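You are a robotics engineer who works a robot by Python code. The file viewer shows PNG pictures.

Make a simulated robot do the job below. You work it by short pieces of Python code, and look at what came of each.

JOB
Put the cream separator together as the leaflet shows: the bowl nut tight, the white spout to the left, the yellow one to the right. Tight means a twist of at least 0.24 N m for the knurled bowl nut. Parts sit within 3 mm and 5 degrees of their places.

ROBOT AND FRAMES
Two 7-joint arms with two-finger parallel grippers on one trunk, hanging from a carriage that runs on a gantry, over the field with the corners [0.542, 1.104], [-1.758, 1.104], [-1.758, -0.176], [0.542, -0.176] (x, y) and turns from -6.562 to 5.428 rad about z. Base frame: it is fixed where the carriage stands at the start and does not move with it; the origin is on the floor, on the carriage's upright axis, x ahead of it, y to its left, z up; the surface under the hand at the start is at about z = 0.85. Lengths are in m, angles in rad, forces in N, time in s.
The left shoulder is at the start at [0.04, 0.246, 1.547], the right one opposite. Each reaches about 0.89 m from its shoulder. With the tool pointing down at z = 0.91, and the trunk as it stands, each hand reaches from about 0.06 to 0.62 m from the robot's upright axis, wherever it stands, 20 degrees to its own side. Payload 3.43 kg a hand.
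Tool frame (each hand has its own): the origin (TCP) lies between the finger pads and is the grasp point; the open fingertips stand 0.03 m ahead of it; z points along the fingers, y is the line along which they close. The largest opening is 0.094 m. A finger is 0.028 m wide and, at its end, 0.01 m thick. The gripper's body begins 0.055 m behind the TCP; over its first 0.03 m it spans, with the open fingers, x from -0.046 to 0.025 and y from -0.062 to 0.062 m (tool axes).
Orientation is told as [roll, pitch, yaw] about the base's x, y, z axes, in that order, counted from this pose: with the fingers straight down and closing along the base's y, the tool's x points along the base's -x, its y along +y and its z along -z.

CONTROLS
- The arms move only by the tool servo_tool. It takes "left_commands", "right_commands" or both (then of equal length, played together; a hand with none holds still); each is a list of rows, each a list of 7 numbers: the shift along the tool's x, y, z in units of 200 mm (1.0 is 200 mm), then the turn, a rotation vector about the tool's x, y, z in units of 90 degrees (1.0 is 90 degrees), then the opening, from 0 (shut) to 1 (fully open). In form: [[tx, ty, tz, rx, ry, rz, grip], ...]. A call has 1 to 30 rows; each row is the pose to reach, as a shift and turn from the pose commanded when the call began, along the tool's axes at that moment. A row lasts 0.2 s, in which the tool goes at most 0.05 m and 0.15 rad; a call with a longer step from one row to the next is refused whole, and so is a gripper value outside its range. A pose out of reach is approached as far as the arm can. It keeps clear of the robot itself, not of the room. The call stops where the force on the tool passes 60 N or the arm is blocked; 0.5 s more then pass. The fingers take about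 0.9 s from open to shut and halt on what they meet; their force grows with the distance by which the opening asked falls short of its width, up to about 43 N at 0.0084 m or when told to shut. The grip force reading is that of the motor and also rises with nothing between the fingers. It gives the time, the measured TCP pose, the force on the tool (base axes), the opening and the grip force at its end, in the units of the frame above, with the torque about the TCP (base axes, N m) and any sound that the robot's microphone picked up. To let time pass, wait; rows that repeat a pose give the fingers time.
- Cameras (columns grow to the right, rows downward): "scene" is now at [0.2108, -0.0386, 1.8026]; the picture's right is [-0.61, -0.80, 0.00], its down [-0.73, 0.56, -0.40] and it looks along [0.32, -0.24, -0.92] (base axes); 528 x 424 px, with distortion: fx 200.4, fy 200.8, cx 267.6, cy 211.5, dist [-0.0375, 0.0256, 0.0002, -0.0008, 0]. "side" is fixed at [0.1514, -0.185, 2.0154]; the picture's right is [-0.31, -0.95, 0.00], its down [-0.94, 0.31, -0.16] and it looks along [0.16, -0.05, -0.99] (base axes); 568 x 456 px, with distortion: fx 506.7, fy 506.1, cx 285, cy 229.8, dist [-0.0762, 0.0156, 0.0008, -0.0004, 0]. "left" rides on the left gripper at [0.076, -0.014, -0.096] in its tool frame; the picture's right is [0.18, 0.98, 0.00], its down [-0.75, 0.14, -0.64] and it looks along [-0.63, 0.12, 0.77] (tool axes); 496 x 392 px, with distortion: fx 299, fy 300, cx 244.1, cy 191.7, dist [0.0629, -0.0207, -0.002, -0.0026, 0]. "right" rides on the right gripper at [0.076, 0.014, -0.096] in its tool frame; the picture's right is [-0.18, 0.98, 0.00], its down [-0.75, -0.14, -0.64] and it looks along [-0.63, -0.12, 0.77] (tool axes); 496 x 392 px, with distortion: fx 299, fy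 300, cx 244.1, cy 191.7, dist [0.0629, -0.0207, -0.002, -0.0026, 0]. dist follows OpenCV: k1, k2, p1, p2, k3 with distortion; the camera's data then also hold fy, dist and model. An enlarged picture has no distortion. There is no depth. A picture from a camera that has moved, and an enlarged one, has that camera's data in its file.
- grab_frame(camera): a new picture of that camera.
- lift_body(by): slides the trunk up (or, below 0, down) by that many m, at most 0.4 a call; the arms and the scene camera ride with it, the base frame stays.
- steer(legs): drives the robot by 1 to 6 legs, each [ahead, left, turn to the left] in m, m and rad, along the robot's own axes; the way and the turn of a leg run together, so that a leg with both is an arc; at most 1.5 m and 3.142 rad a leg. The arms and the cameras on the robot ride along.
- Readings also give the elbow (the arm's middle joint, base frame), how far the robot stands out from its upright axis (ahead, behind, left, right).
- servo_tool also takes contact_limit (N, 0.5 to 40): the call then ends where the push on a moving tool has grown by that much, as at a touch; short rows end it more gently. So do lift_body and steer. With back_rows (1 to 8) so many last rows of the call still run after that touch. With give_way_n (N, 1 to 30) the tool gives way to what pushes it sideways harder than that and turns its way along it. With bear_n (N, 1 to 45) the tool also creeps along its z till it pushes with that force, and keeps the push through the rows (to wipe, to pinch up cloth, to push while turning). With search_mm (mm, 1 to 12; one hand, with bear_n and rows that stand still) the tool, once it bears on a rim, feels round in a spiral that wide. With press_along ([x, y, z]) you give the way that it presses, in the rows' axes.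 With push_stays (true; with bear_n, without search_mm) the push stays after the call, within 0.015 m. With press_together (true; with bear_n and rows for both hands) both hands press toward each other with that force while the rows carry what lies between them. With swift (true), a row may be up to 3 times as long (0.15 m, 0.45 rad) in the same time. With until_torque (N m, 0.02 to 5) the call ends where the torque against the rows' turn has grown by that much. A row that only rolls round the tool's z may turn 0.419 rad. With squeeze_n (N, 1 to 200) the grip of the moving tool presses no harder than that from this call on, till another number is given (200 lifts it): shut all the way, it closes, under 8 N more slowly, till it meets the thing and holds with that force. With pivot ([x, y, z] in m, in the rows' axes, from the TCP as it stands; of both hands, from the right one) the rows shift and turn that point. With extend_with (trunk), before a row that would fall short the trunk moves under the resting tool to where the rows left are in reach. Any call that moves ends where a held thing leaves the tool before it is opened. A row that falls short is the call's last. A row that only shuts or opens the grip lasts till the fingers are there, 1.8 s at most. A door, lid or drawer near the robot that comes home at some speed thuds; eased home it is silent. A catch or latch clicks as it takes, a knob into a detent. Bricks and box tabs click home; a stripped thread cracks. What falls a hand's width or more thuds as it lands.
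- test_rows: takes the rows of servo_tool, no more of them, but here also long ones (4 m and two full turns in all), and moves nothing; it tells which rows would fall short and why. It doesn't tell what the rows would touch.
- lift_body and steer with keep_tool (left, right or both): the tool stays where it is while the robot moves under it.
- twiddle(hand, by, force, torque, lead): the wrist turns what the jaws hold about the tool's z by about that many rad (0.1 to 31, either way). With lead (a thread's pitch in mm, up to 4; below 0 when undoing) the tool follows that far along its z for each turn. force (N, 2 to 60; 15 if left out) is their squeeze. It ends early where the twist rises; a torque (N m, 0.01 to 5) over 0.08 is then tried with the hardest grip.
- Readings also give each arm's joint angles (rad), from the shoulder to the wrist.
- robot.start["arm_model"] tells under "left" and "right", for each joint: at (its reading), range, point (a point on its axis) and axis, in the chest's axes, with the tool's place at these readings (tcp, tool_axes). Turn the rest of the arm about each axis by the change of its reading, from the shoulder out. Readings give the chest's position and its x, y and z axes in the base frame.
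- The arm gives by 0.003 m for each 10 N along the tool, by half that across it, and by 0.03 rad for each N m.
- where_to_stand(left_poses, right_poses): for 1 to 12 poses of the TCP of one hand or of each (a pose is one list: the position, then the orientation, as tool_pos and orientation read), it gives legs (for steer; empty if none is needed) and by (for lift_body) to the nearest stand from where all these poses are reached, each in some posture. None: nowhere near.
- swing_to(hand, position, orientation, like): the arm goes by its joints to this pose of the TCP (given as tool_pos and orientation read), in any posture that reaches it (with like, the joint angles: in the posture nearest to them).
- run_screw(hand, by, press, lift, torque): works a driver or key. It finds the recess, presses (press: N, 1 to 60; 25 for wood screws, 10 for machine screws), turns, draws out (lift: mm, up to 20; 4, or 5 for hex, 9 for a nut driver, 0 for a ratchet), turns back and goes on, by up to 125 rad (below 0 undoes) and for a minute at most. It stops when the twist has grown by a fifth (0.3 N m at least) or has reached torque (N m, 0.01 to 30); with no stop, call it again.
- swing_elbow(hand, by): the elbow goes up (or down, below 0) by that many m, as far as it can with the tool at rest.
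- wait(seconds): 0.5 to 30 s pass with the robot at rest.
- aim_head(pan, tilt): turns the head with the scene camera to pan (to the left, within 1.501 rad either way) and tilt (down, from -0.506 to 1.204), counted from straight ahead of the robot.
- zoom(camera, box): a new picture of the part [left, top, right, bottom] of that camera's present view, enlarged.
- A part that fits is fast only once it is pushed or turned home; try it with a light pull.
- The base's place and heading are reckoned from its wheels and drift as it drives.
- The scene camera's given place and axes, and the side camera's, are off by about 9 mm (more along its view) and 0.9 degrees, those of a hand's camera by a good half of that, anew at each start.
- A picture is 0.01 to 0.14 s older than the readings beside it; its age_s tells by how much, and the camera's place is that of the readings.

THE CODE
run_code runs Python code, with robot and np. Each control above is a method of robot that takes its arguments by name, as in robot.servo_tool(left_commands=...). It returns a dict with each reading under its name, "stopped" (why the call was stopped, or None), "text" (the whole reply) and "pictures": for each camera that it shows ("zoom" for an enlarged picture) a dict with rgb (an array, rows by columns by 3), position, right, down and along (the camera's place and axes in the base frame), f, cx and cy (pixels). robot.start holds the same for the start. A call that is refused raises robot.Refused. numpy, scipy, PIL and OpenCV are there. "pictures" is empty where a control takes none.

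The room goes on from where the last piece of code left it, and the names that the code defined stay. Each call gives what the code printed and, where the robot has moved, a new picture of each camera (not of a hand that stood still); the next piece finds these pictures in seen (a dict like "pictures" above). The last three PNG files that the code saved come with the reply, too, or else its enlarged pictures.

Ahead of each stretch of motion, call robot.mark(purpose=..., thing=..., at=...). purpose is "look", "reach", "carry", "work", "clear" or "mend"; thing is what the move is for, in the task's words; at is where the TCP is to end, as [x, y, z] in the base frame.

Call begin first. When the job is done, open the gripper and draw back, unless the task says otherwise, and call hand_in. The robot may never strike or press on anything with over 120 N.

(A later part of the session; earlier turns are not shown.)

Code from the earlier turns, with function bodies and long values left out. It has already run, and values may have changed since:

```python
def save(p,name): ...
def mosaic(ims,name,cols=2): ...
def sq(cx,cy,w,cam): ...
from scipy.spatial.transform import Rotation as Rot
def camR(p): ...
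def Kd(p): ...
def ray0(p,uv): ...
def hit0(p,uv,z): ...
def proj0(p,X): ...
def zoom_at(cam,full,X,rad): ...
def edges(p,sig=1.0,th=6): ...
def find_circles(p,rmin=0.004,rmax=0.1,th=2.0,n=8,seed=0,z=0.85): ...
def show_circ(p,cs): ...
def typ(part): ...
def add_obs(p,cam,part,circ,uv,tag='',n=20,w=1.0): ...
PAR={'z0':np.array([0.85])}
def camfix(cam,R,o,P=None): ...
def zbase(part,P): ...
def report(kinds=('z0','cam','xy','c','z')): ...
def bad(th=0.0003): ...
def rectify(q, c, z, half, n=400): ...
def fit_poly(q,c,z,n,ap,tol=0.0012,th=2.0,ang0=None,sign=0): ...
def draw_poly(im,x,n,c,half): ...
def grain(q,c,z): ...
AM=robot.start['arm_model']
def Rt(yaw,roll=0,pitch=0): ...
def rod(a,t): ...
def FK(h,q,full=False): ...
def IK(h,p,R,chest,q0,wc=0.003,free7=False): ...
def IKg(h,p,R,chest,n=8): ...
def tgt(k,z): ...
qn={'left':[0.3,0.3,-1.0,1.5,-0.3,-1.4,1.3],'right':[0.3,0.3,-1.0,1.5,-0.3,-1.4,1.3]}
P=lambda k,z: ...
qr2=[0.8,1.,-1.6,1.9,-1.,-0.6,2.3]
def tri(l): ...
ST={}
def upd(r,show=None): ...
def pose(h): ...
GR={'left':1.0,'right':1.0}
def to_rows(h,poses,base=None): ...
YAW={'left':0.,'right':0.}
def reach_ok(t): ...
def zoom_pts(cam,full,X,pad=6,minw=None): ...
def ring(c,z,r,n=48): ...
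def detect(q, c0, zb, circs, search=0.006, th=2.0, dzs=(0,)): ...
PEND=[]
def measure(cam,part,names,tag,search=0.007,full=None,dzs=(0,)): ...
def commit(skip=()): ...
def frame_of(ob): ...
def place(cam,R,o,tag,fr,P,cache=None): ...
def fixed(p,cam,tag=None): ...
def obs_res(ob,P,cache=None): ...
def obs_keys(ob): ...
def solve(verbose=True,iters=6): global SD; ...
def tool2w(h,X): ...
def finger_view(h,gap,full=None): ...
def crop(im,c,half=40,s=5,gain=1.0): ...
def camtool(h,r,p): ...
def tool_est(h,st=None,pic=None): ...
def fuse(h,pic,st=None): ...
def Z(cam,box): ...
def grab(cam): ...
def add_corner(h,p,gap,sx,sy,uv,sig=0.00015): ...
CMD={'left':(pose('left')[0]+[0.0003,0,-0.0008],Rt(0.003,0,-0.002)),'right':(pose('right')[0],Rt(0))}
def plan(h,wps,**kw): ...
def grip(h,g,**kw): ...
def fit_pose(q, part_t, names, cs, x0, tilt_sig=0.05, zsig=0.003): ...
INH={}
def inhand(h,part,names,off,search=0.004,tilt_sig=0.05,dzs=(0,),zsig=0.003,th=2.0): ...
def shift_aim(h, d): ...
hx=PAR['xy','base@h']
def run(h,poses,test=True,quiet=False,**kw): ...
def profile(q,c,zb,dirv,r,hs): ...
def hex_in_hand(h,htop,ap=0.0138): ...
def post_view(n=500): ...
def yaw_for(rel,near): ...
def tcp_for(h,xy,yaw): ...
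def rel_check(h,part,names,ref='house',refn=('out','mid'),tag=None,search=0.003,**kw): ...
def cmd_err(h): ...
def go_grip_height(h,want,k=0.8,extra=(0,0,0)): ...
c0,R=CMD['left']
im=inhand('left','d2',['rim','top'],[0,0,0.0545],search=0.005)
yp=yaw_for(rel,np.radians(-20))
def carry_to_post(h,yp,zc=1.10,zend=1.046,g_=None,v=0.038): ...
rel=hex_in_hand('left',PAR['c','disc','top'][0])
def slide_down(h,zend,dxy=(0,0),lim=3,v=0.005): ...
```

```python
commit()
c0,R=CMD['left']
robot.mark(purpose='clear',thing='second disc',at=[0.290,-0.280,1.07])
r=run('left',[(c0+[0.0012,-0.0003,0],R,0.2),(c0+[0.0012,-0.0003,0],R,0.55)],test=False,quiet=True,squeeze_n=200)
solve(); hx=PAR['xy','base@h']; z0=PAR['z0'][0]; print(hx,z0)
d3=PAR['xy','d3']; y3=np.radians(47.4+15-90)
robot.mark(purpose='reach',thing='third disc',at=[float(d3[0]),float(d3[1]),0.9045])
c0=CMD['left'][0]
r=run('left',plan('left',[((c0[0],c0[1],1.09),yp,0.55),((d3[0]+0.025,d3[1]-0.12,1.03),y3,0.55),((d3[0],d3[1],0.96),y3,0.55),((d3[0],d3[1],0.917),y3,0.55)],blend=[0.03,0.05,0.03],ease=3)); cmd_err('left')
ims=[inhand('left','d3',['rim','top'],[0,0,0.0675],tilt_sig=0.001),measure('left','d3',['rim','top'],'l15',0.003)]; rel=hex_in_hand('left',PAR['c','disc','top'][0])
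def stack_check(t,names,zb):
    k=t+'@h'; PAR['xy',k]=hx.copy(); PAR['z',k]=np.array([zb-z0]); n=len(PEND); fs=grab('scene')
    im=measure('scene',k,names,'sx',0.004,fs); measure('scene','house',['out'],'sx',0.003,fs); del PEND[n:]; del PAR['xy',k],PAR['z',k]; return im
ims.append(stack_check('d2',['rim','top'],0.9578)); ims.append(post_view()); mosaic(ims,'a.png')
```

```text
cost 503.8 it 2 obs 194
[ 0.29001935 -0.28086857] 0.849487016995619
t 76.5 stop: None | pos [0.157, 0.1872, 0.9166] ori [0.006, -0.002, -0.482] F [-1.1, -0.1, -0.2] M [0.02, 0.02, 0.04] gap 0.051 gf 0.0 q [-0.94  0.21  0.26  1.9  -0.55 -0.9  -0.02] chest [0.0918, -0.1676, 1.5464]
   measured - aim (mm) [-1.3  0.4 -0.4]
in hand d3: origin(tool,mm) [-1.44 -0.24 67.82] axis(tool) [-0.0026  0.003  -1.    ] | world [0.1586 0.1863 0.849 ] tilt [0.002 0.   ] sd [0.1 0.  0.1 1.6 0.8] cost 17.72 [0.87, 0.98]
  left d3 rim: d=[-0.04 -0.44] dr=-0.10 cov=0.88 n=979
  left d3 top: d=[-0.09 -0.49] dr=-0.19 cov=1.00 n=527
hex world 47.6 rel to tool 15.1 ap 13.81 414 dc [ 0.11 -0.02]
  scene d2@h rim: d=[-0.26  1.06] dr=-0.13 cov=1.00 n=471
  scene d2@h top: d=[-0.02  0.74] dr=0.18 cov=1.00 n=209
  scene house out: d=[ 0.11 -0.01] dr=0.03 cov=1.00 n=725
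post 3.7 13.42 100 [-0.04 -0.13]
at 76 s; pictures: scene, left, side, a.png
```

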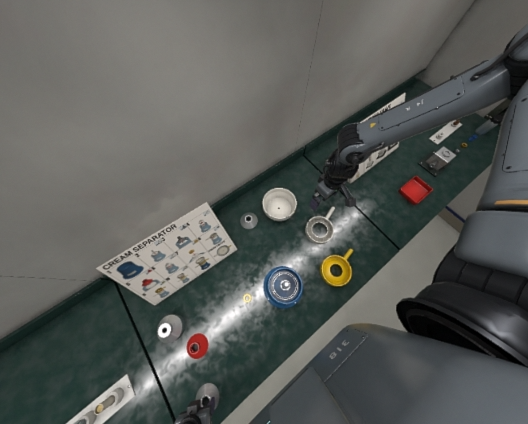

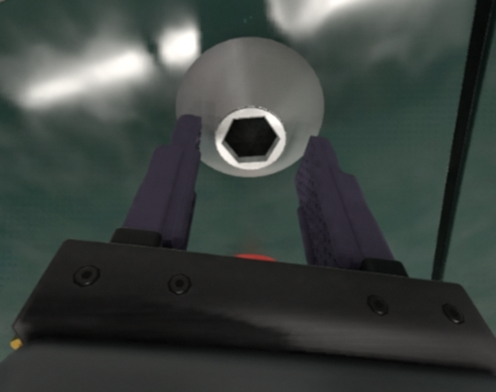

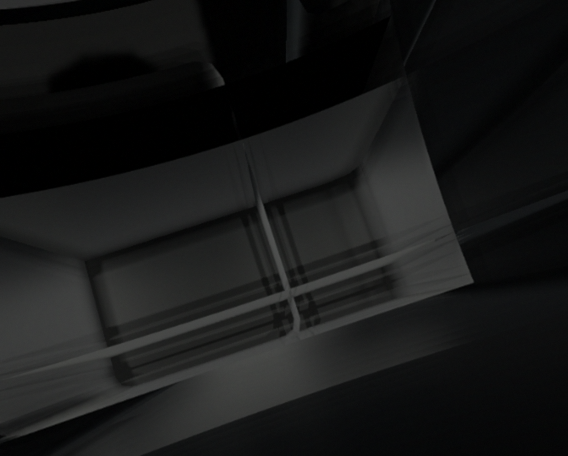

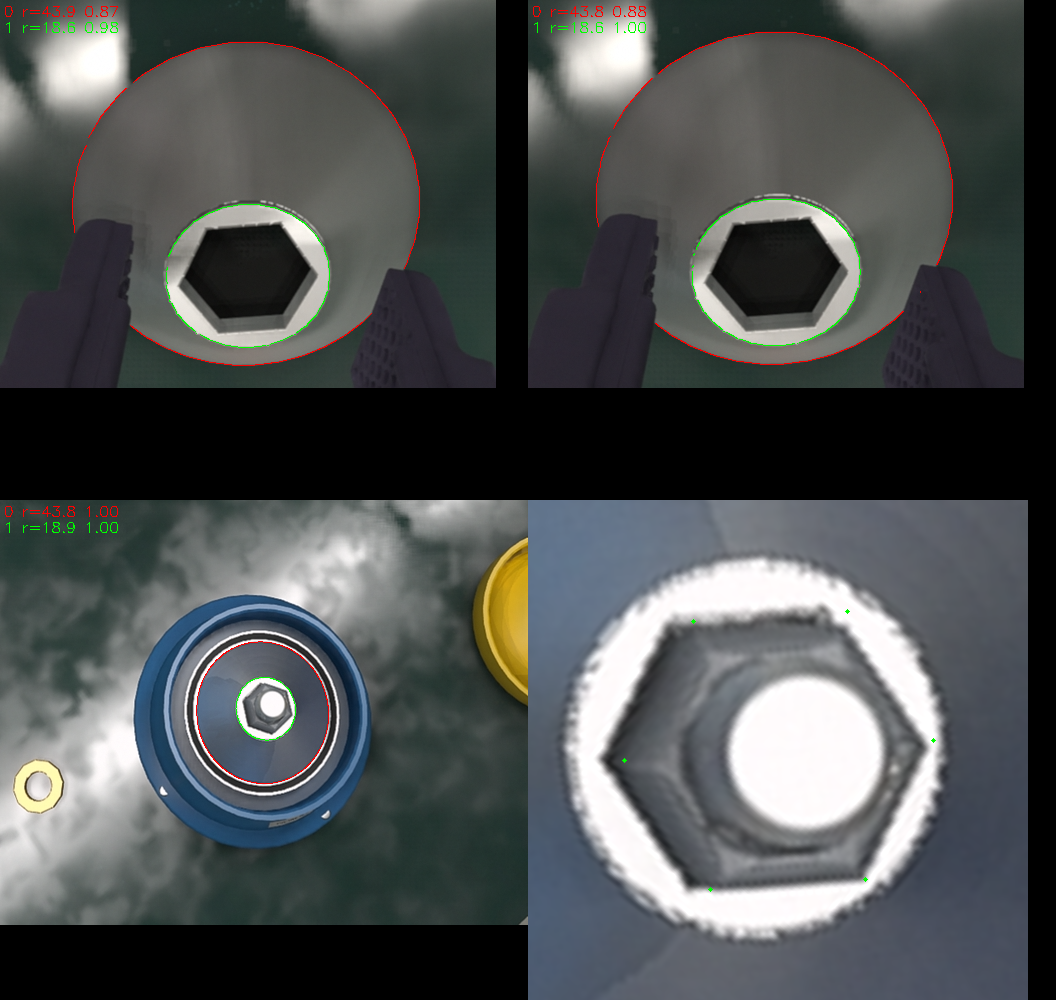

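```python
commit()
def grip_disc(h,k):
    r=go_grip_height(h,[0,0,0.0549]); cmd_err(h)
    im=inhand(h,k,['rim','top'],[0,0,0.0545],tilt_sig=0.001); o=INH[h]['o']
    assert 0.0525<o[2]<0.0553 and abs(o[1])<0.002 and abs(o[0])<0.003,o
    c0,R=CMD[h]
    r=run(h,[(c0+[0,0,max(0,0.0542-o[2])],R,0.2)]*5,test=False,squeeze_n=14)
    im=inhand(h,k,['rim','top'],[0,0,0.0547],search=0.005); save(im,'a.png')
    return hex_in_hand(h,PAR['c','disc','top'][0])
rel=grip_disc('left','d3')
```

```text
t 77.6 stop: None | pos [0.1582, 0.1867, 0.9047] ori [0.006, -0.002, -0.482] F [-0.3, 0.7, 0.1] M [0.0, 0.0, 0.01] gap 0.051 gf 0.0 q [-0.92  0.22  0.23  1.85 -0.51 -0.89 -0.04] chest [0.0918, -0.1676, 1.5464]
   measured - aim (mm) [-1.1  0.6  0.6]
in hand d3: origin(tool,mm) [ 0.63  0.1  55.43] axis(tool) [-0.0023  0.0026 -1.    ] | world [0.158  0.1869 0.8493] tilt [0.0016 0.    ] sd [0.1 0.  0.1 1.6 0.8] cost 16.8 [0.83, 0.95]
Traceback (most recent call last):
  File "code57", line 11, in <module>
    rel=grip_disc('left','d3')
  File "code57", line 6, in grip_disc
    assert 0.0525<o[2]<0.0553 and abs(o[1])<0.002 and abs(o[0])<0.003,o
           ^^^^^^^^^^^^^^^^^^^^^^^^^^^^^^^^^^^^^^^^^^^^^^^^^^^^^^^^^^
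AssertionError: [0.0006264  0.00010142 0.05543089]
at 78 s; pictures: scene, left, side, 355_zoom.png
```

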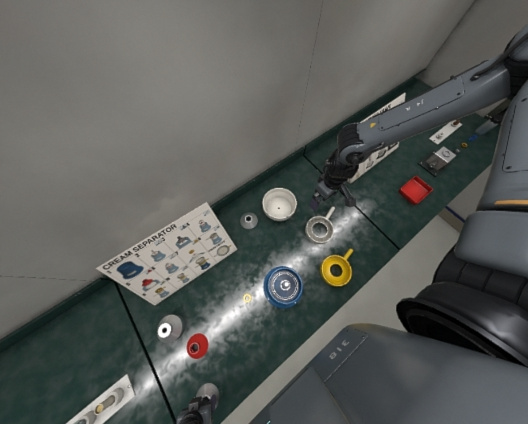

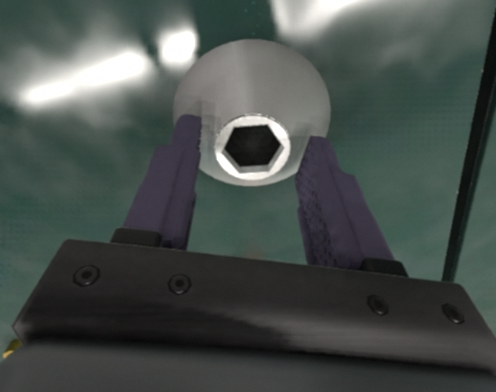

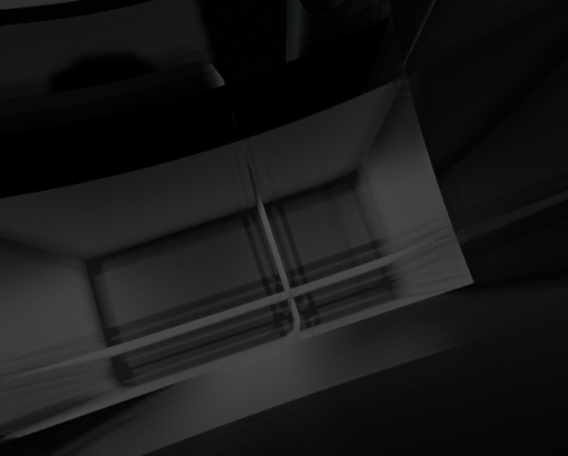

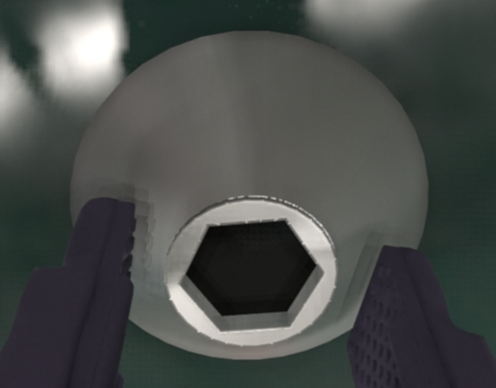

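```python
def close_disc(h,k):
    o=INH[h]['o']; assert 0.0520<o[2]<0.0570 and abs(o[1])<0.002 and abs(o[0])<0.003,o
    c0,R=CMD[h]; dz=0.0541-o[2]
    r=run(h,[(c0+[0,0,dz],R,GR[h])]*(1 if dz<0 else 0)+[(c0+[0,0,dz],R,0.2)]*4,test=False,squeeze_n=14)
    im=inhand(h,k,['rim','top'],[0,0,0.0547],search=0.005); save(im,'a.png')
    return hex_in_hand(h,PAR['c','disc','top'][0])
rel=close_disc('left','d3')
```

```text
t 80.0 stop: None | pos [0.1585, 0.1869, 0.9049] ori [0.004, -0.002, -0.484] F [-0.5, -1.4, 6.4] M [-0.05, 0.08, 0.0] gap 0.0363 gf 11.5 q [-0.92  0.22  0.23  1.85 -0.52 -0.89 -0.04] chest [0.0918, -0.1675, 1.5464]
   extra: {'left_mean force': [-0.28, -0.41, 6.61]}
in hand d3: origin(tool,mm) [ 1.3  -0.22 55.47] axis(tool) [-2.9e-03 -5.0e-04 -1.0e+00] | world [0.1576 0.1873 0.8495] tilt [ 0.003  -0.0005] sd [0.1 0.  0.1 1.6 1.4] cost 16.06 [0.83, 0.93]
hex world 47.4 rel to tool 15.1 ap 13.75 409 dc [0.13 0.  ]
at 80 s; pictures: scene, left, side, a.png
```

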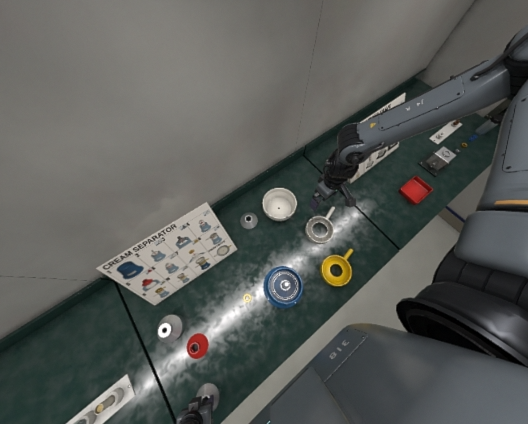

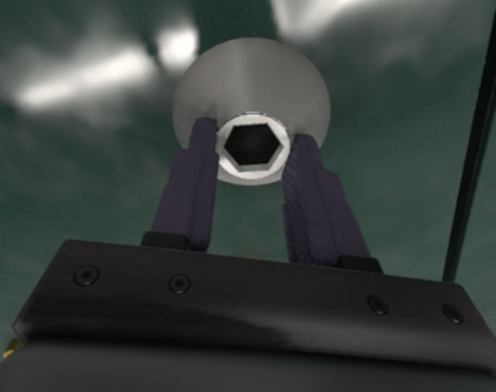

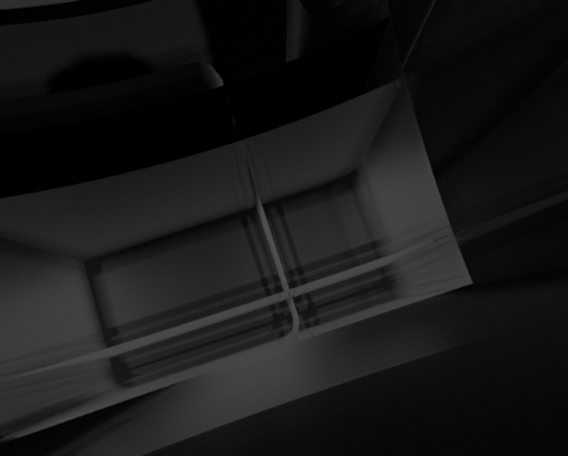

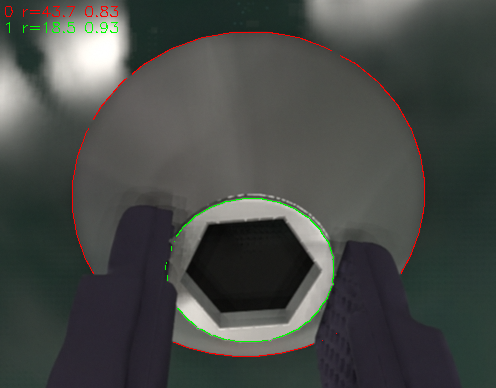

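```python
print(PAR['cam','left'].round(4),PAR['tip'])
yp=yaw_for(rel,np.radians(-20)); print(np.degrees(yp))
robot.mark(purpose='carry',thing='third disc',at=[float(hx[0]),float(hx[1]),1.019])
r=carry_to_post('left',yp,v=0.04)
e=rel_check('left','d3',['rim','top'],tag='l16'); rel=hex_in_hand('left',PAR['c','disc','top'][0])
```

```text
[-0.0034 -0.0012 -0.0052 -0.0013 -0.0034  0.0035] [0.01359644 0.00067812 0.02994754]
-11.072844594297052
t 85.0 stop: None | pos [0.2912, -0.2817, 1.0457] ori [0.0, -0.002, -0.195] F [0.3, -1.2, 0.1] M [0.03, 0.04, 0.01] gap 0.0363 gf 11.5 q [-0.08 -0.08 -0.95  1.7  -0.66 -1.76  1.4 ] chest [0.0922, -0.1672, 1.5473]
   measured - aim (mm) [-0.1 -0.8 -0.3]
in hand d3: origin(tool,mm) [ 1.29 -0.17 55.32] axis(tool) [-1.1e-03 -9.0e-04 -1.0e+00] | world [ 0.2898 -0.2814  0.9904] tilt [ 0.0021 -0.0008] sd [0.1 0.  0.1 2.1 1.4] cost 25.35 [0.82, 0.68]
  left house out: d=[ 0.46 -0.3 ] dr=-0.19 cov=0.70 n=875
  left house mid: d=[ 0.44 -0.29] dr=-0.19 cov=0.73 n=919
  ref seen at [ 0.2906 -0.2811  0.849 ] | ref - part (mm) [0.83 0.3 ] | map - part [0.19 0.6 ]
hex world 3.6 rel to tool 14.8 ap 13.7 292 dc [0.04 0.  ]
at 85 s; pictures: scene, left, side, a.png
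```

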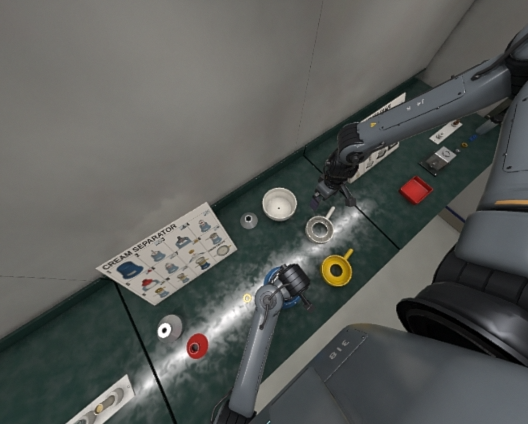

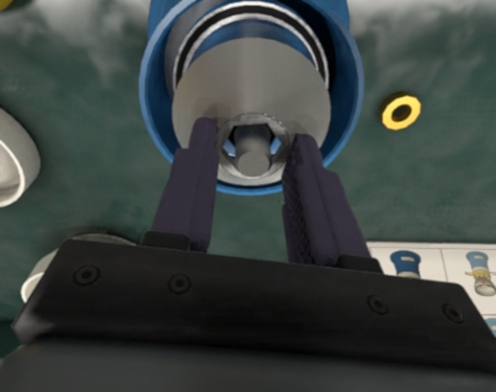

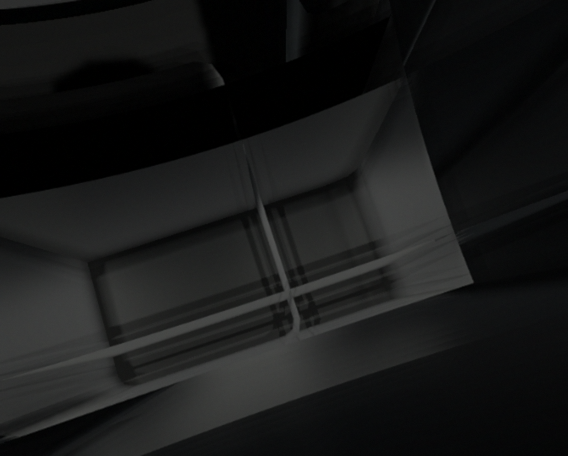

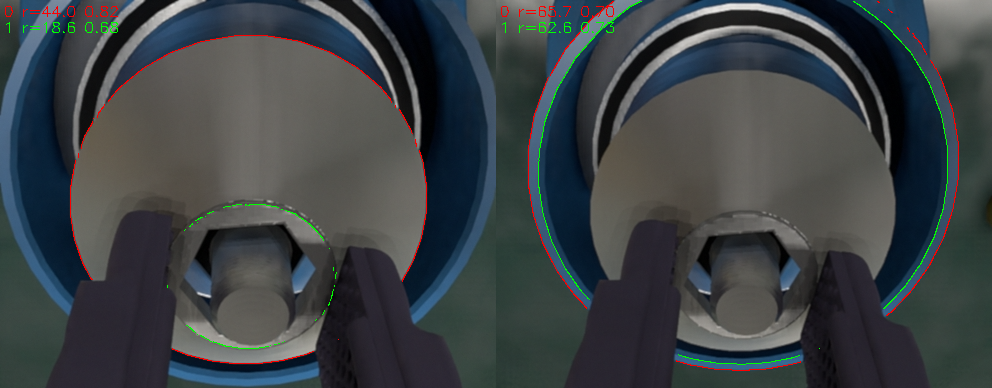

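```python
commit()
robot.mark(purpose='work',thing='third disc down the hex post',at=[float(hx[0]),float(hx[1]),1.019])
r=slide_down('left',1.012,(0.0007,0.0001))
e=rel_check('left','d3',['rim','top'],tag='l17'); commit()
d4=PAR['xy','d4']; print(d4, ST['right_joint angles'], CMD['right'][0])
for y4 in (-24.4,5.6,35.6,-54.4):
    ps=plan('right',[((d4[0]-0.02,d4[1]-0.02,1.05),np.radians(y4),0.55),((d4[0],d4[1],0.98),np.radians(y4),0.55),((d4[0],d4[1],0.903),np.radians(y4),0.55)])
    run('right',ps,test='only')
```

```text
t 87.0 stop: stopped in row 7 (left hand): the force on the tool changed by as much as was asked; the commanded pose now lies on the row's line, as far along as the tool got | pos [0.2918, -0.2812, 1.0181] ori [0.0, -0.002, -0.195] F [0.2, 0.4, 0.3] M [-0.04, 0.02, 0.01] gap 0.0363 gf 10.9 q [-0.03 -0.05 -0.99  1.62 -0.64 -1.67  1.43] chest [0.0922, -0.1672, 1.5472]
   measured - aim (mm) [-0.2 -0.4  0. ]
in hand d3: origin(tool,mm) [ 2.34 -0.22 54.96] axis(tool) [-0.0046 -0.0022 -1.    ] | world [ 0.2898 -0.2809  0.963 ] tilt [0.0029 0.0025] sd [0.1 0.  0.1 1.9 1.6] cost 13.53 [0.78, 0.67]
  left house out: d=[ 0.28 -0.55] dr=0.02 cov=0.68 n=893
  left house mid: d=[ 0.24 -0.53] dr=0.01 cov=0.72 n=939
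  ref seen at [ 0.2901 -0.2814  0.8496] | ref - part (mm) [ 0.24 -0.5 ] | map - part [0.1  0.08]
[ 0.63661969 -0.34208824] [-0.958, 2.122, 0.223, 2.065, -0.721, -0.061, 2.372] [ 0.4395 -0.5728  1.1454]
13 right hand would fall short: row 4, 5, 6, 7, 8, 9, 10, 11, 12, 13 (row 4: joint 1, 2 at its end (1 is at the shoulder); short by 0.017 m and 0.017 rad; another posture of the arm reaches the last pose; with extend_with the robot looks for a place from which the rows are in reach)
13 right hand would fall short: row 4, 5, 6, 7, 8, 9, 10, 11, 12, 13 (row 4: joint 1, 2 at its end (1 is at the shoulder); short by 0.017 m and 0.0 rad; another posture of the arm reaches the last pose; with extend_with the robot looks for a place from which the rows are in reach)
13 right hand would fall short: row 4, 5, 6, 7, 8, 9, 10, 11, 12, 13 (row 4: joint 1, 2 at its end (1 is at the shoulder); short by 0.017 m and 0.035 rad; another posture of the arm reaches the last pose; with extend_with the robot looks for a place from which the rows are in reach)
13 right hand would fall short: row 4, 5, 6, 7, 8, 9, 10, 11, 12, 13 (row 4: joint 1, 2, 7 at its end (1 is at the shoulder); short by 0.015 m and 0.052 rad; another posture of the arm reaches the last pose; with extend_with the robot looks for a place from which the rows are in reach)
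at 87 s; pictures: scene, left, side, a.png
```

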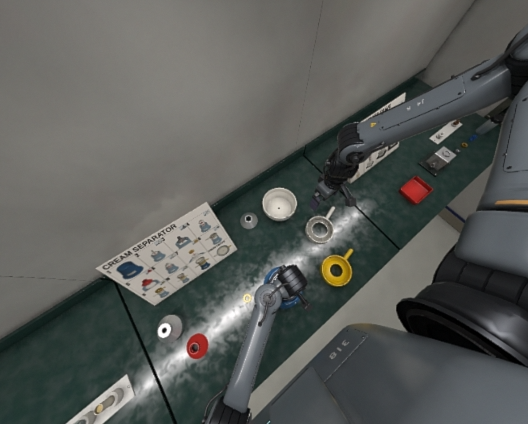

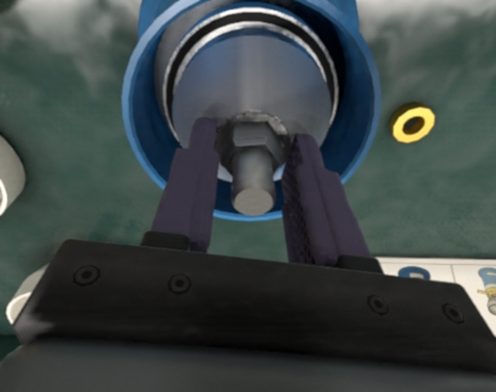

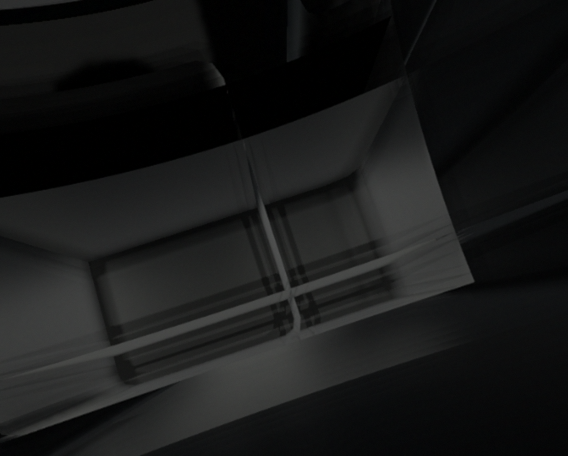

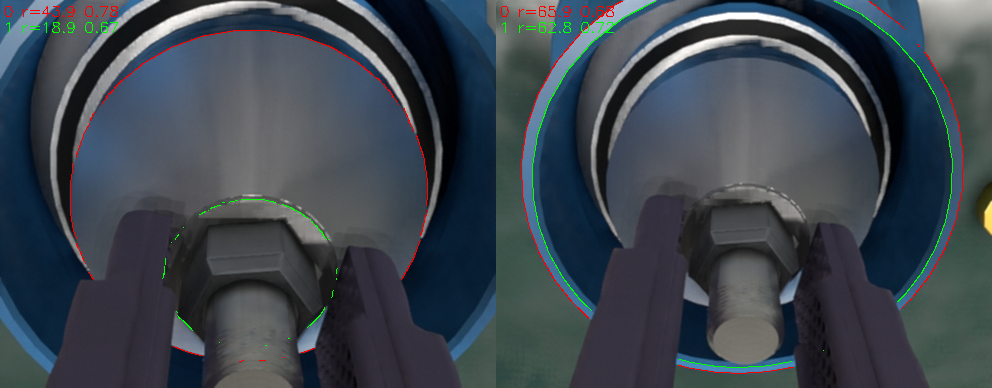

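```python
chest=np.array(ST['chest position']); qr=np.array(ST['right_joint angles']); rg=np.array(AM['right']['range'])
def selfmotion(q,sgn,n=400):
    q=q.copy(); T0,Rr=FK('right',q); prev=None; out=[]
    for i in range(n):
        T,RT,pts,axs=FK('right',q,True); J=np.vstack([np.cross(axs,T-pts).T,axs.T]); nv=np.linalg.svd(J)[2][-1]
        if prev is None: nv*=sgn*np.sign(nv[1])
        elif nv@prev<0: nv=-nv
        prev=nv; q=q+0.02*nv+np.linalg.pinv(J)@np.r_[T0-T,Rot.from_matrix(Rr@RT.T).as_rotvec()]
        out.append((q.copy(),pts[3]+chest))
        if (q<rg[:,0]).any() or (q>rg[:,1]).any(): break
    return out
for s in (1,-1):
    o=selfmotion(qr,s); print(s,len(o))
    for q,el in o[::25]+[o[-1]]: print('  ',q.round(2),el.round(2))
for tp,yy in (((0.52,-0.47,1.10),0.0),((0.5,-0.5,1.14),0.0),((0.58,-0.42,1.06),0.1)):
  for q0 in (qn['left'],qr2):
    q,e,mg=IK('right',np.array(tp),Rt(yy),chest,q0); print(tp,q.round(2),round(e,4),round(mg,2))
    path=np.array([FK('right',qr+(q-qr)*t)[0]+chest for t in np.linspace(0,1,9)]); print('    ',path.round(2).tolist())
```

```text
1 41
   [-0.95  2.13  0.21  2.07 -0.71 -0.06  2.38] [ 0.3  -0.7   1.63]
   [-0.91  2.4  -0.03  2.08 -0.4  -0.    2.5 ] [ 0.35 -0.65  1.67]
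   [-0.93  2.57 -0.15  2.09 -0.2   0.02  2.58] [ 0.38 -0.6   1.69]
-1 27
   [-0.96  2.11  0.23  2.06 -0.73 -0.06  2.37] [ 0.3  -0.7   1.63]
   [-1.15  1.92  0.57  2.05 -0.96 -0.13  2.28] [ 0.26 -0.73  1.58]
   [-1.16  1.92  0.58  2.04 -0.97 -0.13  2.28] [ 0.26 -0.73  1.58]
(0.52, -0.47, 1.1) [ 0.02  0.12 -0.02  1.85  0.39 -1.89 -0.36] 0.0 0.11
     [[0.44, -0.57, 1.15], [0.5, -0.61, 1.16], [0.55, -0.65, 1.19], [0.56, -0.7, 1.2], [0.55, -0.73, 1.2], [0.53, -0.73, 1.17], [0.52, -0.68, 1.13], [0.51, -0.6, 1.1], [0.52, -0.47, 1.1]]
(0.52, -0.47, 1.1) [ 1.33  0.93 -1.83  1.77 -1.15 -0.23  2.38] 0.0 0.31
     [[0.44, -0.57, 1.15], [0.43, -0.65, 1.16], [0.4, -0.68, 1.15], [0.39, -0.68, 1.12], [0.39, -0.64, 1.09], [0.41, -0.58, 1.07], [0.44, -0.52, 1.06], [0.48, -0.48, 1.07], [0.52, -0.47, 1.1]]
(0.5, -0.5, 1.14) [-0.    0.14  0.09  1.98  0.32 -2.01 -0.38] 0.0001 0.0
     [[0.44, -0.57, 1.15], [0.5, -0.6, 1.17], [0.55, -0.64, 1.19], [0.56, -0.69, 1.22], [0.55, -0.72, 1.22], [0.53, -0.72, 1.2], [0.51, -0.69, 1.17], [0.5, -0.61, 1.14], [0.5, -0.5, 1.14]]
(0.5, -0.5, 1.14) [ 1.46  1.06 -1.89  1.9  -1.19 -0.18  2.39] 0.0 0.28
     [[0.44, -0.57, 1.15], [0.43, -0.65, 1.17], [0.4, -0.68, 1.16], [0.39, -0.67, 1.14], [0.39, -0.64, 1.12], [0.41, -0.59, 1.1], [0.43, -0.54, 1.1], [0.46, -0.5, 1.11], [0.5, -0.5, 1.14]]
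(0.58, -0.42, 1.06) [ 1.25  0.67 -1.78  1.45 -1.13 -0.2   2.23] 0.0 0.34
     [[0.44, -0.57, 1.15], [0.43, -0.66, 1.15], [0.4, -0.7, 1.13], [0.39, -0.69, 1.09], [0.4, -0.64, 1.05], [0.43, -0.56, 1.02], [0.47, -0.49, 1.01], [0.52, -0.44, 1.02], [0.58, -0.42, 1.06]]
(0.58, -0.42, 1.06) [ 1.25  0.67 -1.78  1.45 -1.13 -0.2   2.23] 0.0 0.34
     [[0.44, -0.57, 1.15], [0.43, -0.66, 1.15], [0.4, -0.7, 1.13], [0.39, -0.69, 1.09], [0.4, -0.64, 1.05], [0.43, -0.56, 1.02], [0.47, -0.49, 1.01], [0.52, -0.44, 1.02], [0.58, -0.42, 1.06]]
at 87 s; pictures: none, as the robot has not moved
```

```python
robot.mark(purpose='clear',thing='third disc',at=[0.291,-0.281,1.07])
grip('left',0.6,squeeze_n=200,quiet=True)
rd=PAR['xy','red']; yr=np.radians(33.7+45-90)
robot.mark(purpose='reach',thing='red disc',at=[float(rd[0]),float(rd[1]),0.908])
c0=CMD['left'][0]
r=run('left',plan('left',[((c0[0],c0[1],1.09),yp,0.6),((rd[0]-0.005,rd[1]-0.1,1.03),yr,0.6),((rd[0],rd[1],0.975),yr,0.6),((rd[0],rd[1],0.945),yr,0.6)],blend=[0.03,0.05,0.03],ease=3)); cmd_err('left')
ims=[stack_check('d3',['rim','top'],0.963),post_view()]
y4=np.radians(35.6)
robot.mark(purpose='reach',thing='fourth disc',at=[float(d4[0]),float(d4[1]),0.9045])
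tp=np.array([0.58,-0.42,1.06]); q,e,mg=IK('right',tp,Rt(y4),chest,qr2); print(q.round(2))
r=upd(robot.swing_to(hand='right',position=tp.tolist(),orientation=[0,0,float(y4)],like=q.tolist()),'right')
CMD['right']=(tp,Rt(y4)); YAW['right']=y4; cmd_err('right')
mosaic(ims,'a.png')
```

```text
extra: {'left_mean force': [0.06, 0.02, 0.15]}
t 91.5 stop: None | pos [0.3252, 0.1359, 0.945] ori [0.0, -0.002, -0.193] F [0.7, -0.3, 1.2] M [-0.02, -0.02, 0.0] gap 0.0562 gf 0.1 q [-0.51  0.06  0.25  1.87 -0.73 -1.32  0.32] chest [0.0921, -0.1673, 1.5476]
   measured - aim (mm) [1.1 1.5 0. ]
  scene d3@h rim: d=[-0.55  0.75] dr=0.24 cov=1.00 n=455
  scene d3@h top: d=[0.07 0.62] dr=0.22 cov=1.00 n=206
  scene house out: d=[ 0.2  -0.09] dr=0.03 cov=1.00 n=708
post 3.8 13.05 118 [-0.5  -0.25]
[ 1.28  0.67 -1.84  1.45 -1.1  -0.17  1.72]
Traceback (most recent call last):
  File "code62", line 12, in <module>
    r=upd(robot.swing_to(hand='right',position=tp.tolist(),orientation=[0,0,float(y4)],like=q.tolist()),'right')
          ~~~~~~~~~~~~~~^^^^^^^^^^^^^^^^^^^^^^^^^^^^^^^^^^^^^^^^^^^^^^^^^^^^^^^^^^^^^^^^^^^^^^^^^^^^^^^
Refused: it found no way there; nothing moved
at 91 s; pictures: scene, left, side, 383_zoom.png, 384_zoom.png, 386_zoom.png
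```

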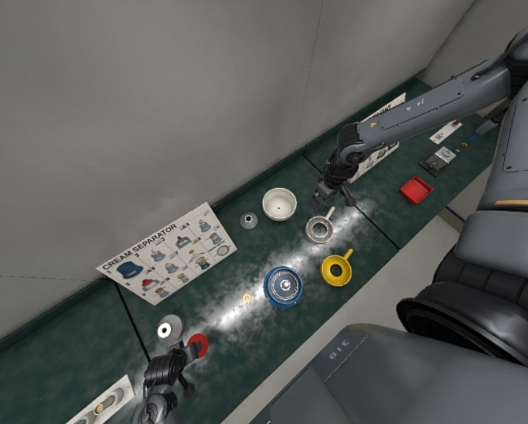

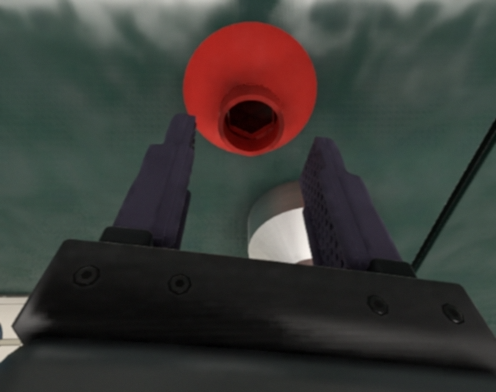

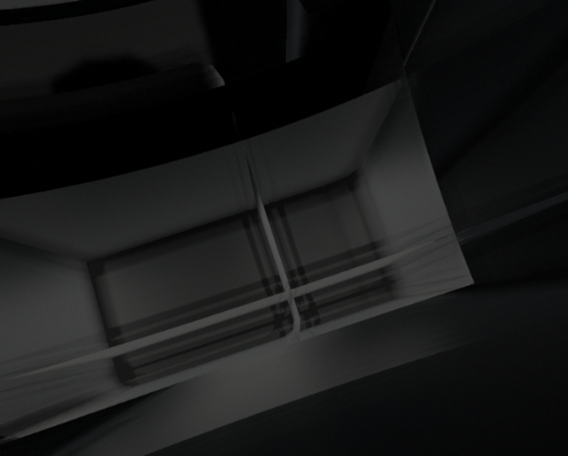

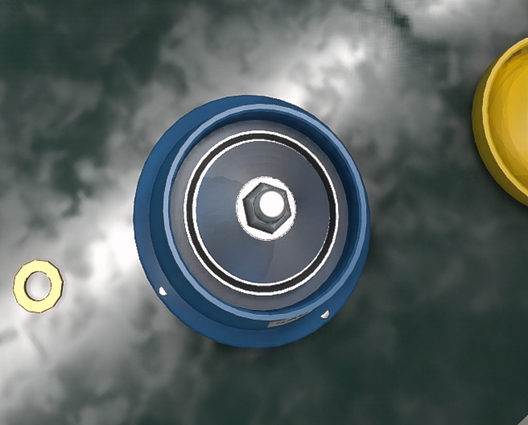

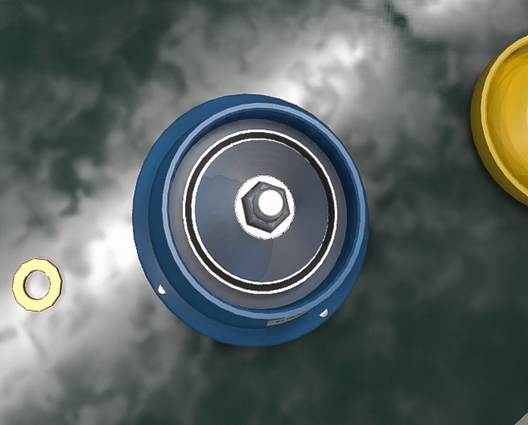

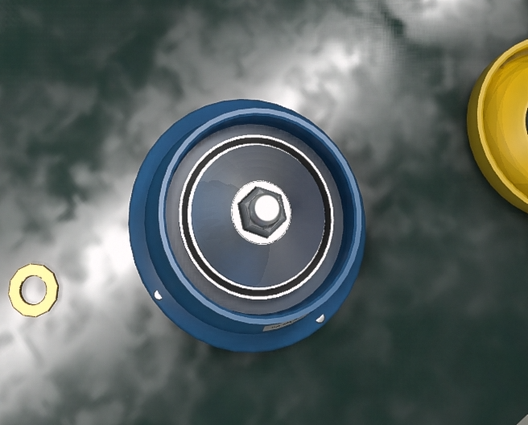

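```python
done=False
for tp,q0 in (((0.53,-0.46,1.10),qr2),((0.52,-0.48,1.12),qr2),((0.5,-0.5,1.14),qr2),((0.54,-0.5,1.08),qn['left']),((0.54,-0.55,1.08),qn['left'])):
    tp=np.array(tp); q,e,mg=IK('right',tp,Rt(y4),chest,q0)
    try:
        r=upd(robot.swing_to(hand='right',position=tp.tolist(),orientation=[0,0,float(y4)],like=q.tolist()),'right'); done=True; break
    except robot.Refused as ex: print(tp,q.round(2),ex)
if done:
    CMD['right']=(tp,Rt(y4)); YAW['right']=y4; cmd_err('right')
    ps=plan('right',[((d4[0],d4[1],0.99),y4,0.55),((d4[0],d4[1],0.903),y4,0.55)]); run('right',ps,test='only')
```

```text
t 96.8 stop: None | pos [0.5313, -0.4602, 1.1005] ori [0.0, -0.003, 0.624] F [0.6, 0.6, 0.9] M [-0.03, -0.03, 0.01] gap 0.0941 gf 0.1 q [ 1.32  0.89 -1.81  1.74 -1.16 -0.22  1.76] chest [0.0923, -0.1672, 1.5478]
   measured - aim (mm) [ 1.3 -0.2  0.5]
9 every row is in reach
at 97 s; pictures: scene, right, side
```

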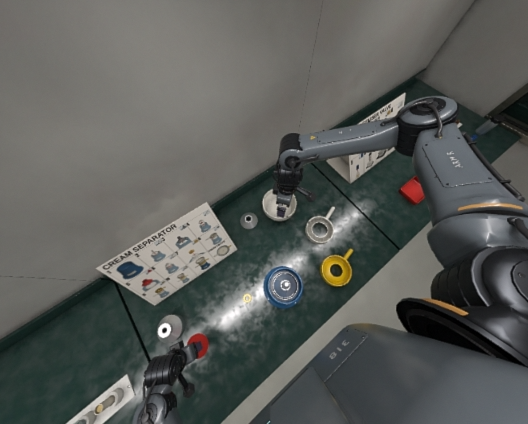

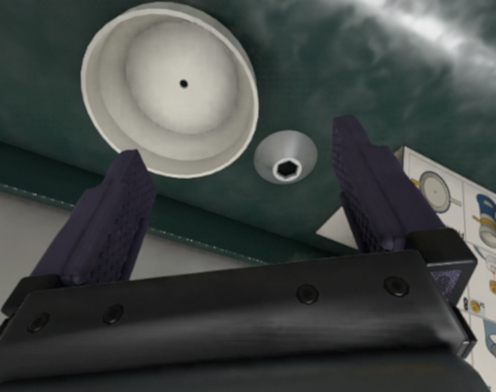

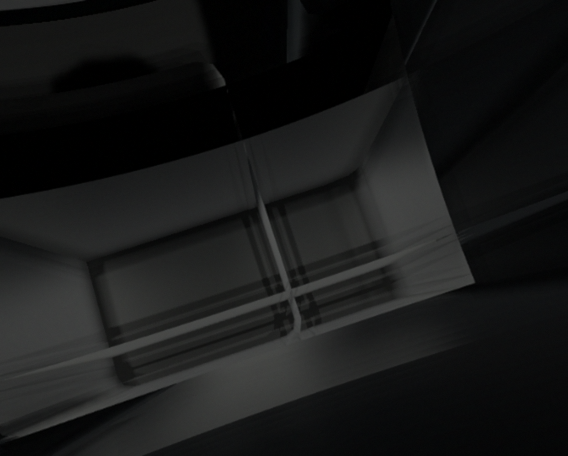

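```python
ims=[measure('right','tank',['out','in'],'r3',0.004),measure('right','d4',['rim','top'],'r3',0.004),measure('left','red',['rim','top','topi'],'l18',0.003)]
commit(); solve(); report(('z0','cam')); d4=PAR['xy','d4']; hx=PAR['xy','base@h']; z0=PAR['z0'][0]
r=run('right',plan('right',[((d4[0]-0.01,d4[1]-0.01,1.0),y4,0.55),((d4[0],d4[1],0.96),y4,0.55),((d4[0],d4[1],0.918),y4,0.55)],blend=0.03,ease=3,v=0.035)); cmd_err('right')
ims+=[inhand('right','d4',['rim','top'],[0,0,0.0685],tilt_sig=0.001),measure('right','d4',['rim','top'],'r4',0.003)]; rel=hex_in_hand('right',PAR['c','disc','top'][0])
mosaic(ims,'a.png',3)
```

```text
right tank out: d=[1.68 0.19] dr=0.20 cov=0.97 n=1166
  right tank in: d=[1.64 0.13] dr=0.20 cov=0.95 n=1083
  right d4 rim: d=[1.83 0.53] dr=0.13 cov=1.00 n=1099
  right d4 top: d=[1.77 0.5 ] dr=0.04 cov=1.00 n=487
  left red rim: d=[1.1 1.1] dr=-0.02 cov=0.93 n=1020
  left red top: d=[1.12 1.12] dr=-0.09 cov=0.98 n=493
  left red topi: d=[1.11 1.13] dr=-0.11 cov=1.00 n=436
cost 543.3 it 2 obs 207
z0 [849.5] +- [0.8]
('cam', 'side') [ 0.5 -0.6 15.6  8.8  6.5 -1.1] +- [0.6 0.6 0.8 0.4 0.4 0.8]
('cam', 'scene') [-1.5  6.6  4.1 -7.9  3.1  4.9] +- [0.4 0.4 0.8 0.6 0.6 0.7]
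('cam', 'left') [-3.4 -1.2 -5.5 -1.6 -3.3  3.6] +- [0.1 0.4 0.7 0.6 0.6 0.6]
('cam', 'right') [ 3.  -3.6 -7.2  5.2  3.7 -6.1] +- [0.2 0.4 0.7 0.7 0.7 0.6]
t 99.7 stop: None | pos [0.6371, -0.3421, 0.9192] ori [-0.001, 0.004, 0.626] F [0.7, 0.4, -0.1] M [-0.01, 0.01, 0.0] gap 0.0516 gf 0.1 q [ 1.02  0.04 -1.95  0.41 -0.91  0.1   1.45] chest [0.0912, -0.1672, 1.545]
   measured - aim (mm) [0.3 0.  1.2]
in hand d4: origin(tool,mm) [-0.53 -1.17 68.96] axis(tool) [ 3.4e-03  2.0e-04 -1.0e+00] | world [ 0.6374 -0.3428  0.8502] tilt [-0.0015  0.0005] sd [0.1 0.  0.1 1.5 1.2] cost 13.61 [0.87, 1.0]
  right d4 rim: d=[ 0.89 -0.57] dr=0.14 cov=0.92 n=1025
  right d4 top: d=[ 1.02 -0.52] dr=0.15 cov=0.97 n=523
hex world 50.9 rel to tool 15.0 ap 13.62 398 dc [-0.01  0.12]
at 100 s; pictures: scene, right, side, a.png
```

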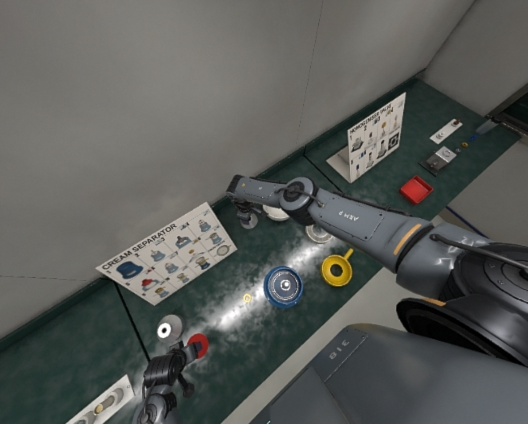

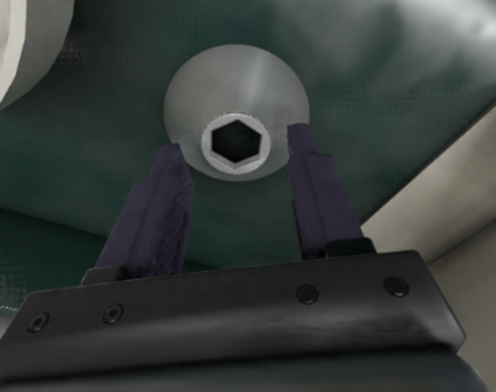

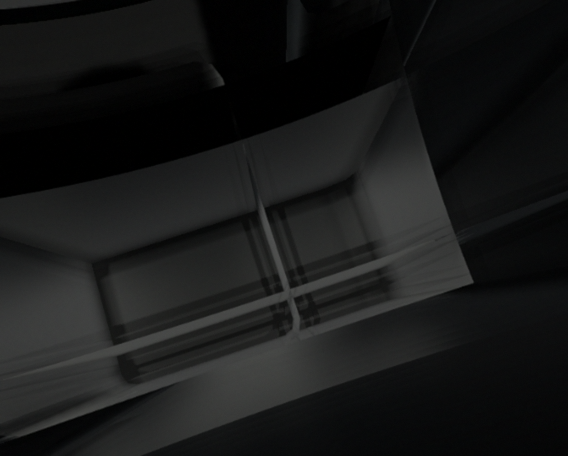

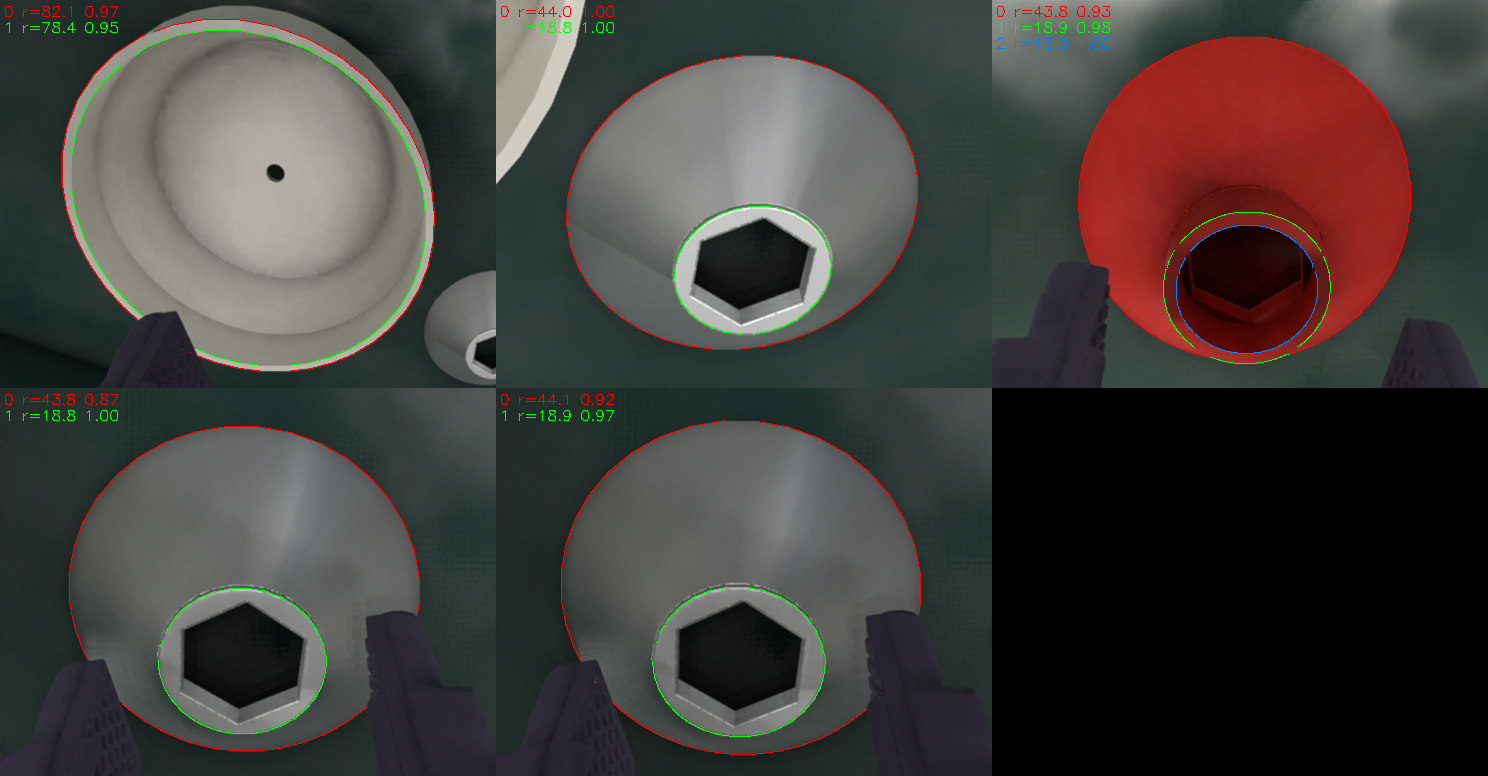

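```python
commit()
r=go_grip_height('right',[0,0,0.0545]); cmd_err('right')
im=inhand('right','d4',['rim','top'],[0,0,0.0545],tilt_sig=0.001); save(im,'a.png'); print(ST['left_tool_pos'])
```

```text
t 101.1 stop: None | pos [0.6381, -0.3437, 0.9037] ori [-0.001, 0.004, 0.626] F [0.1, -0.8, 0.4] M [0.01, 0.0, 0.0] gap 0.0516 gf 0.1 q [ 0.98 -0.08 -2.29  0.22 -0.78  0.39  1.63] chest [0.0912, -0.1673, 1.545]
   measured - aim (mm) [ 0.4 -1.   0.2]
in hand d4: origin(tool,mm) [ 0.11  0.55 54.36] axis(tool) [ 3.9e-03  1.0e-04 -1.0e+00] | world [ 0.6371 -0.3434  0.8495] tilt [-0.0008  0.0003] sd [0.  0.  0.1 1.5 1. ] cost 16.45 [0.88, 0.98]
[0.3256, 0.1359, 0.9452]
at 101 s; pictures: scene, right, side, a.png
```

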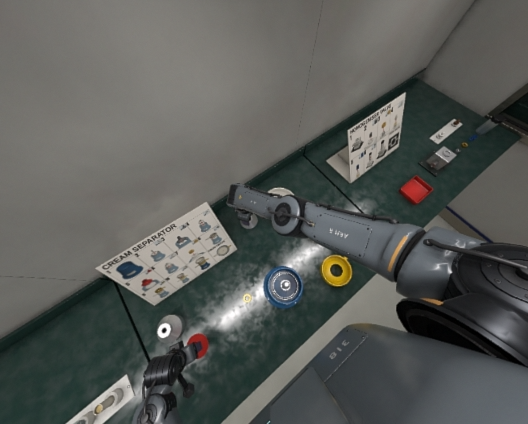

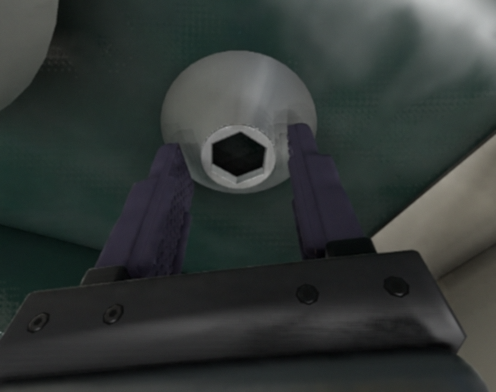

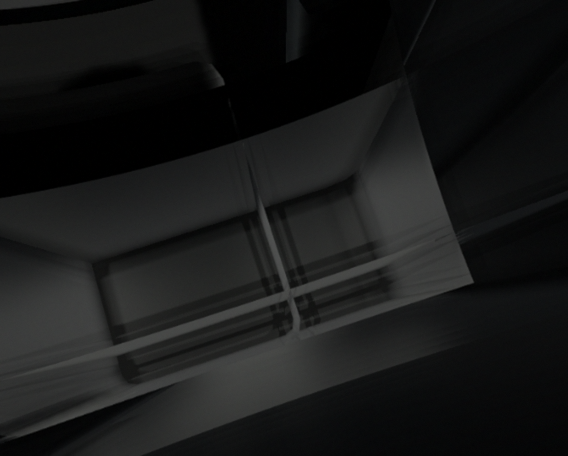

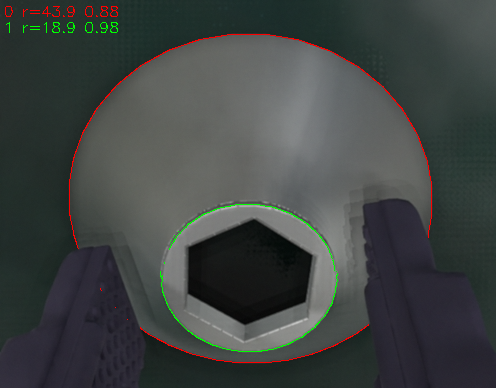

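```python
c0,R=CMD['right']
r=run('right',[(c0+[0,0,0.0003],R,0.2)]*4,test=False,squeeze_n=14)
im=inhand('right','d4',['rim','top'],[0,0,0.055],search=0.005); save(im,'a.png')
rel=hex_in_hand('right',PAR['c','disc','top'][0]); yp=yaw_for(rel,y4); print(np.degrees(yp))
def carry_path(h,yp,zc=1.10,zend=1.046,v=0.038):
    g=tcp_for(h,hx,yp); c0=CMD[h][0]; u=(c0[:2]-g)/np.linalg.norm(c0[:2]-g); y0=YAW[h]; gg=GR[h]
    A=c0[:2]-u*0.03; B=g+u*0.09
    ps=plan(h,[((c0[0],c0[1],c0[2]+0.03),y0,gg),((A[0],A[1],zc-0.06),y0+0.2*(yp-y0),gg),((B[0],B[1],zc),yp,gg),((g[0],g[1],zc),yp,gg),((g[0],g[1],zc-0.015),yp,gg)],blend=[0.02,0.06,0.04,0.012],v=v,ease=3)
    n=int(np.ceil((zc-0.015-zend)/0.011))
    return ps+[(np.r_[g,zz],Rt(yp),gg) for zz in np.linspace(zc-0.015,zend,n+1)[1:]]
ps=carry_path('right',yp,zend=1.06); run('right',ps,test='only')
```

```text
t 103.4 stop: None | pos [0.639, -0.3431, 0.9045] ori [-0.001, 0.003, 0.626] F [0.6, -0.6, 3.8] M [-0.01, -0.04, 0.0] gap 0.036 gf 12.8 q [ 0.99 -0.06 -2.31  0.25 -0.77  0.39  1.66] chest [0.0915, -0.1663, 1.5462]
   extra: {'right_mean force': [-0.06, 0.05, 3.5]}
in hand d4: origin(tool,mm) [ 0.36 -0.1  55.45] axis(tool) [ 2.7e-03  6.0e-04 -1.0e+00] | world [ 0.6384 -0.3436  0.8493] tilt [-0.0011  0.    ] sd [0.1 0.  0.1 1.7 1.3] cost 11.12 [0.8, 0.88]
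hex world 51.0 rel to tool 15.1 ap 13.62 365 dc [0.03 0.1 ]
48.8523436866965
19 every row is in reach
at 103 s; pictures: scene, right, side, a.png
```

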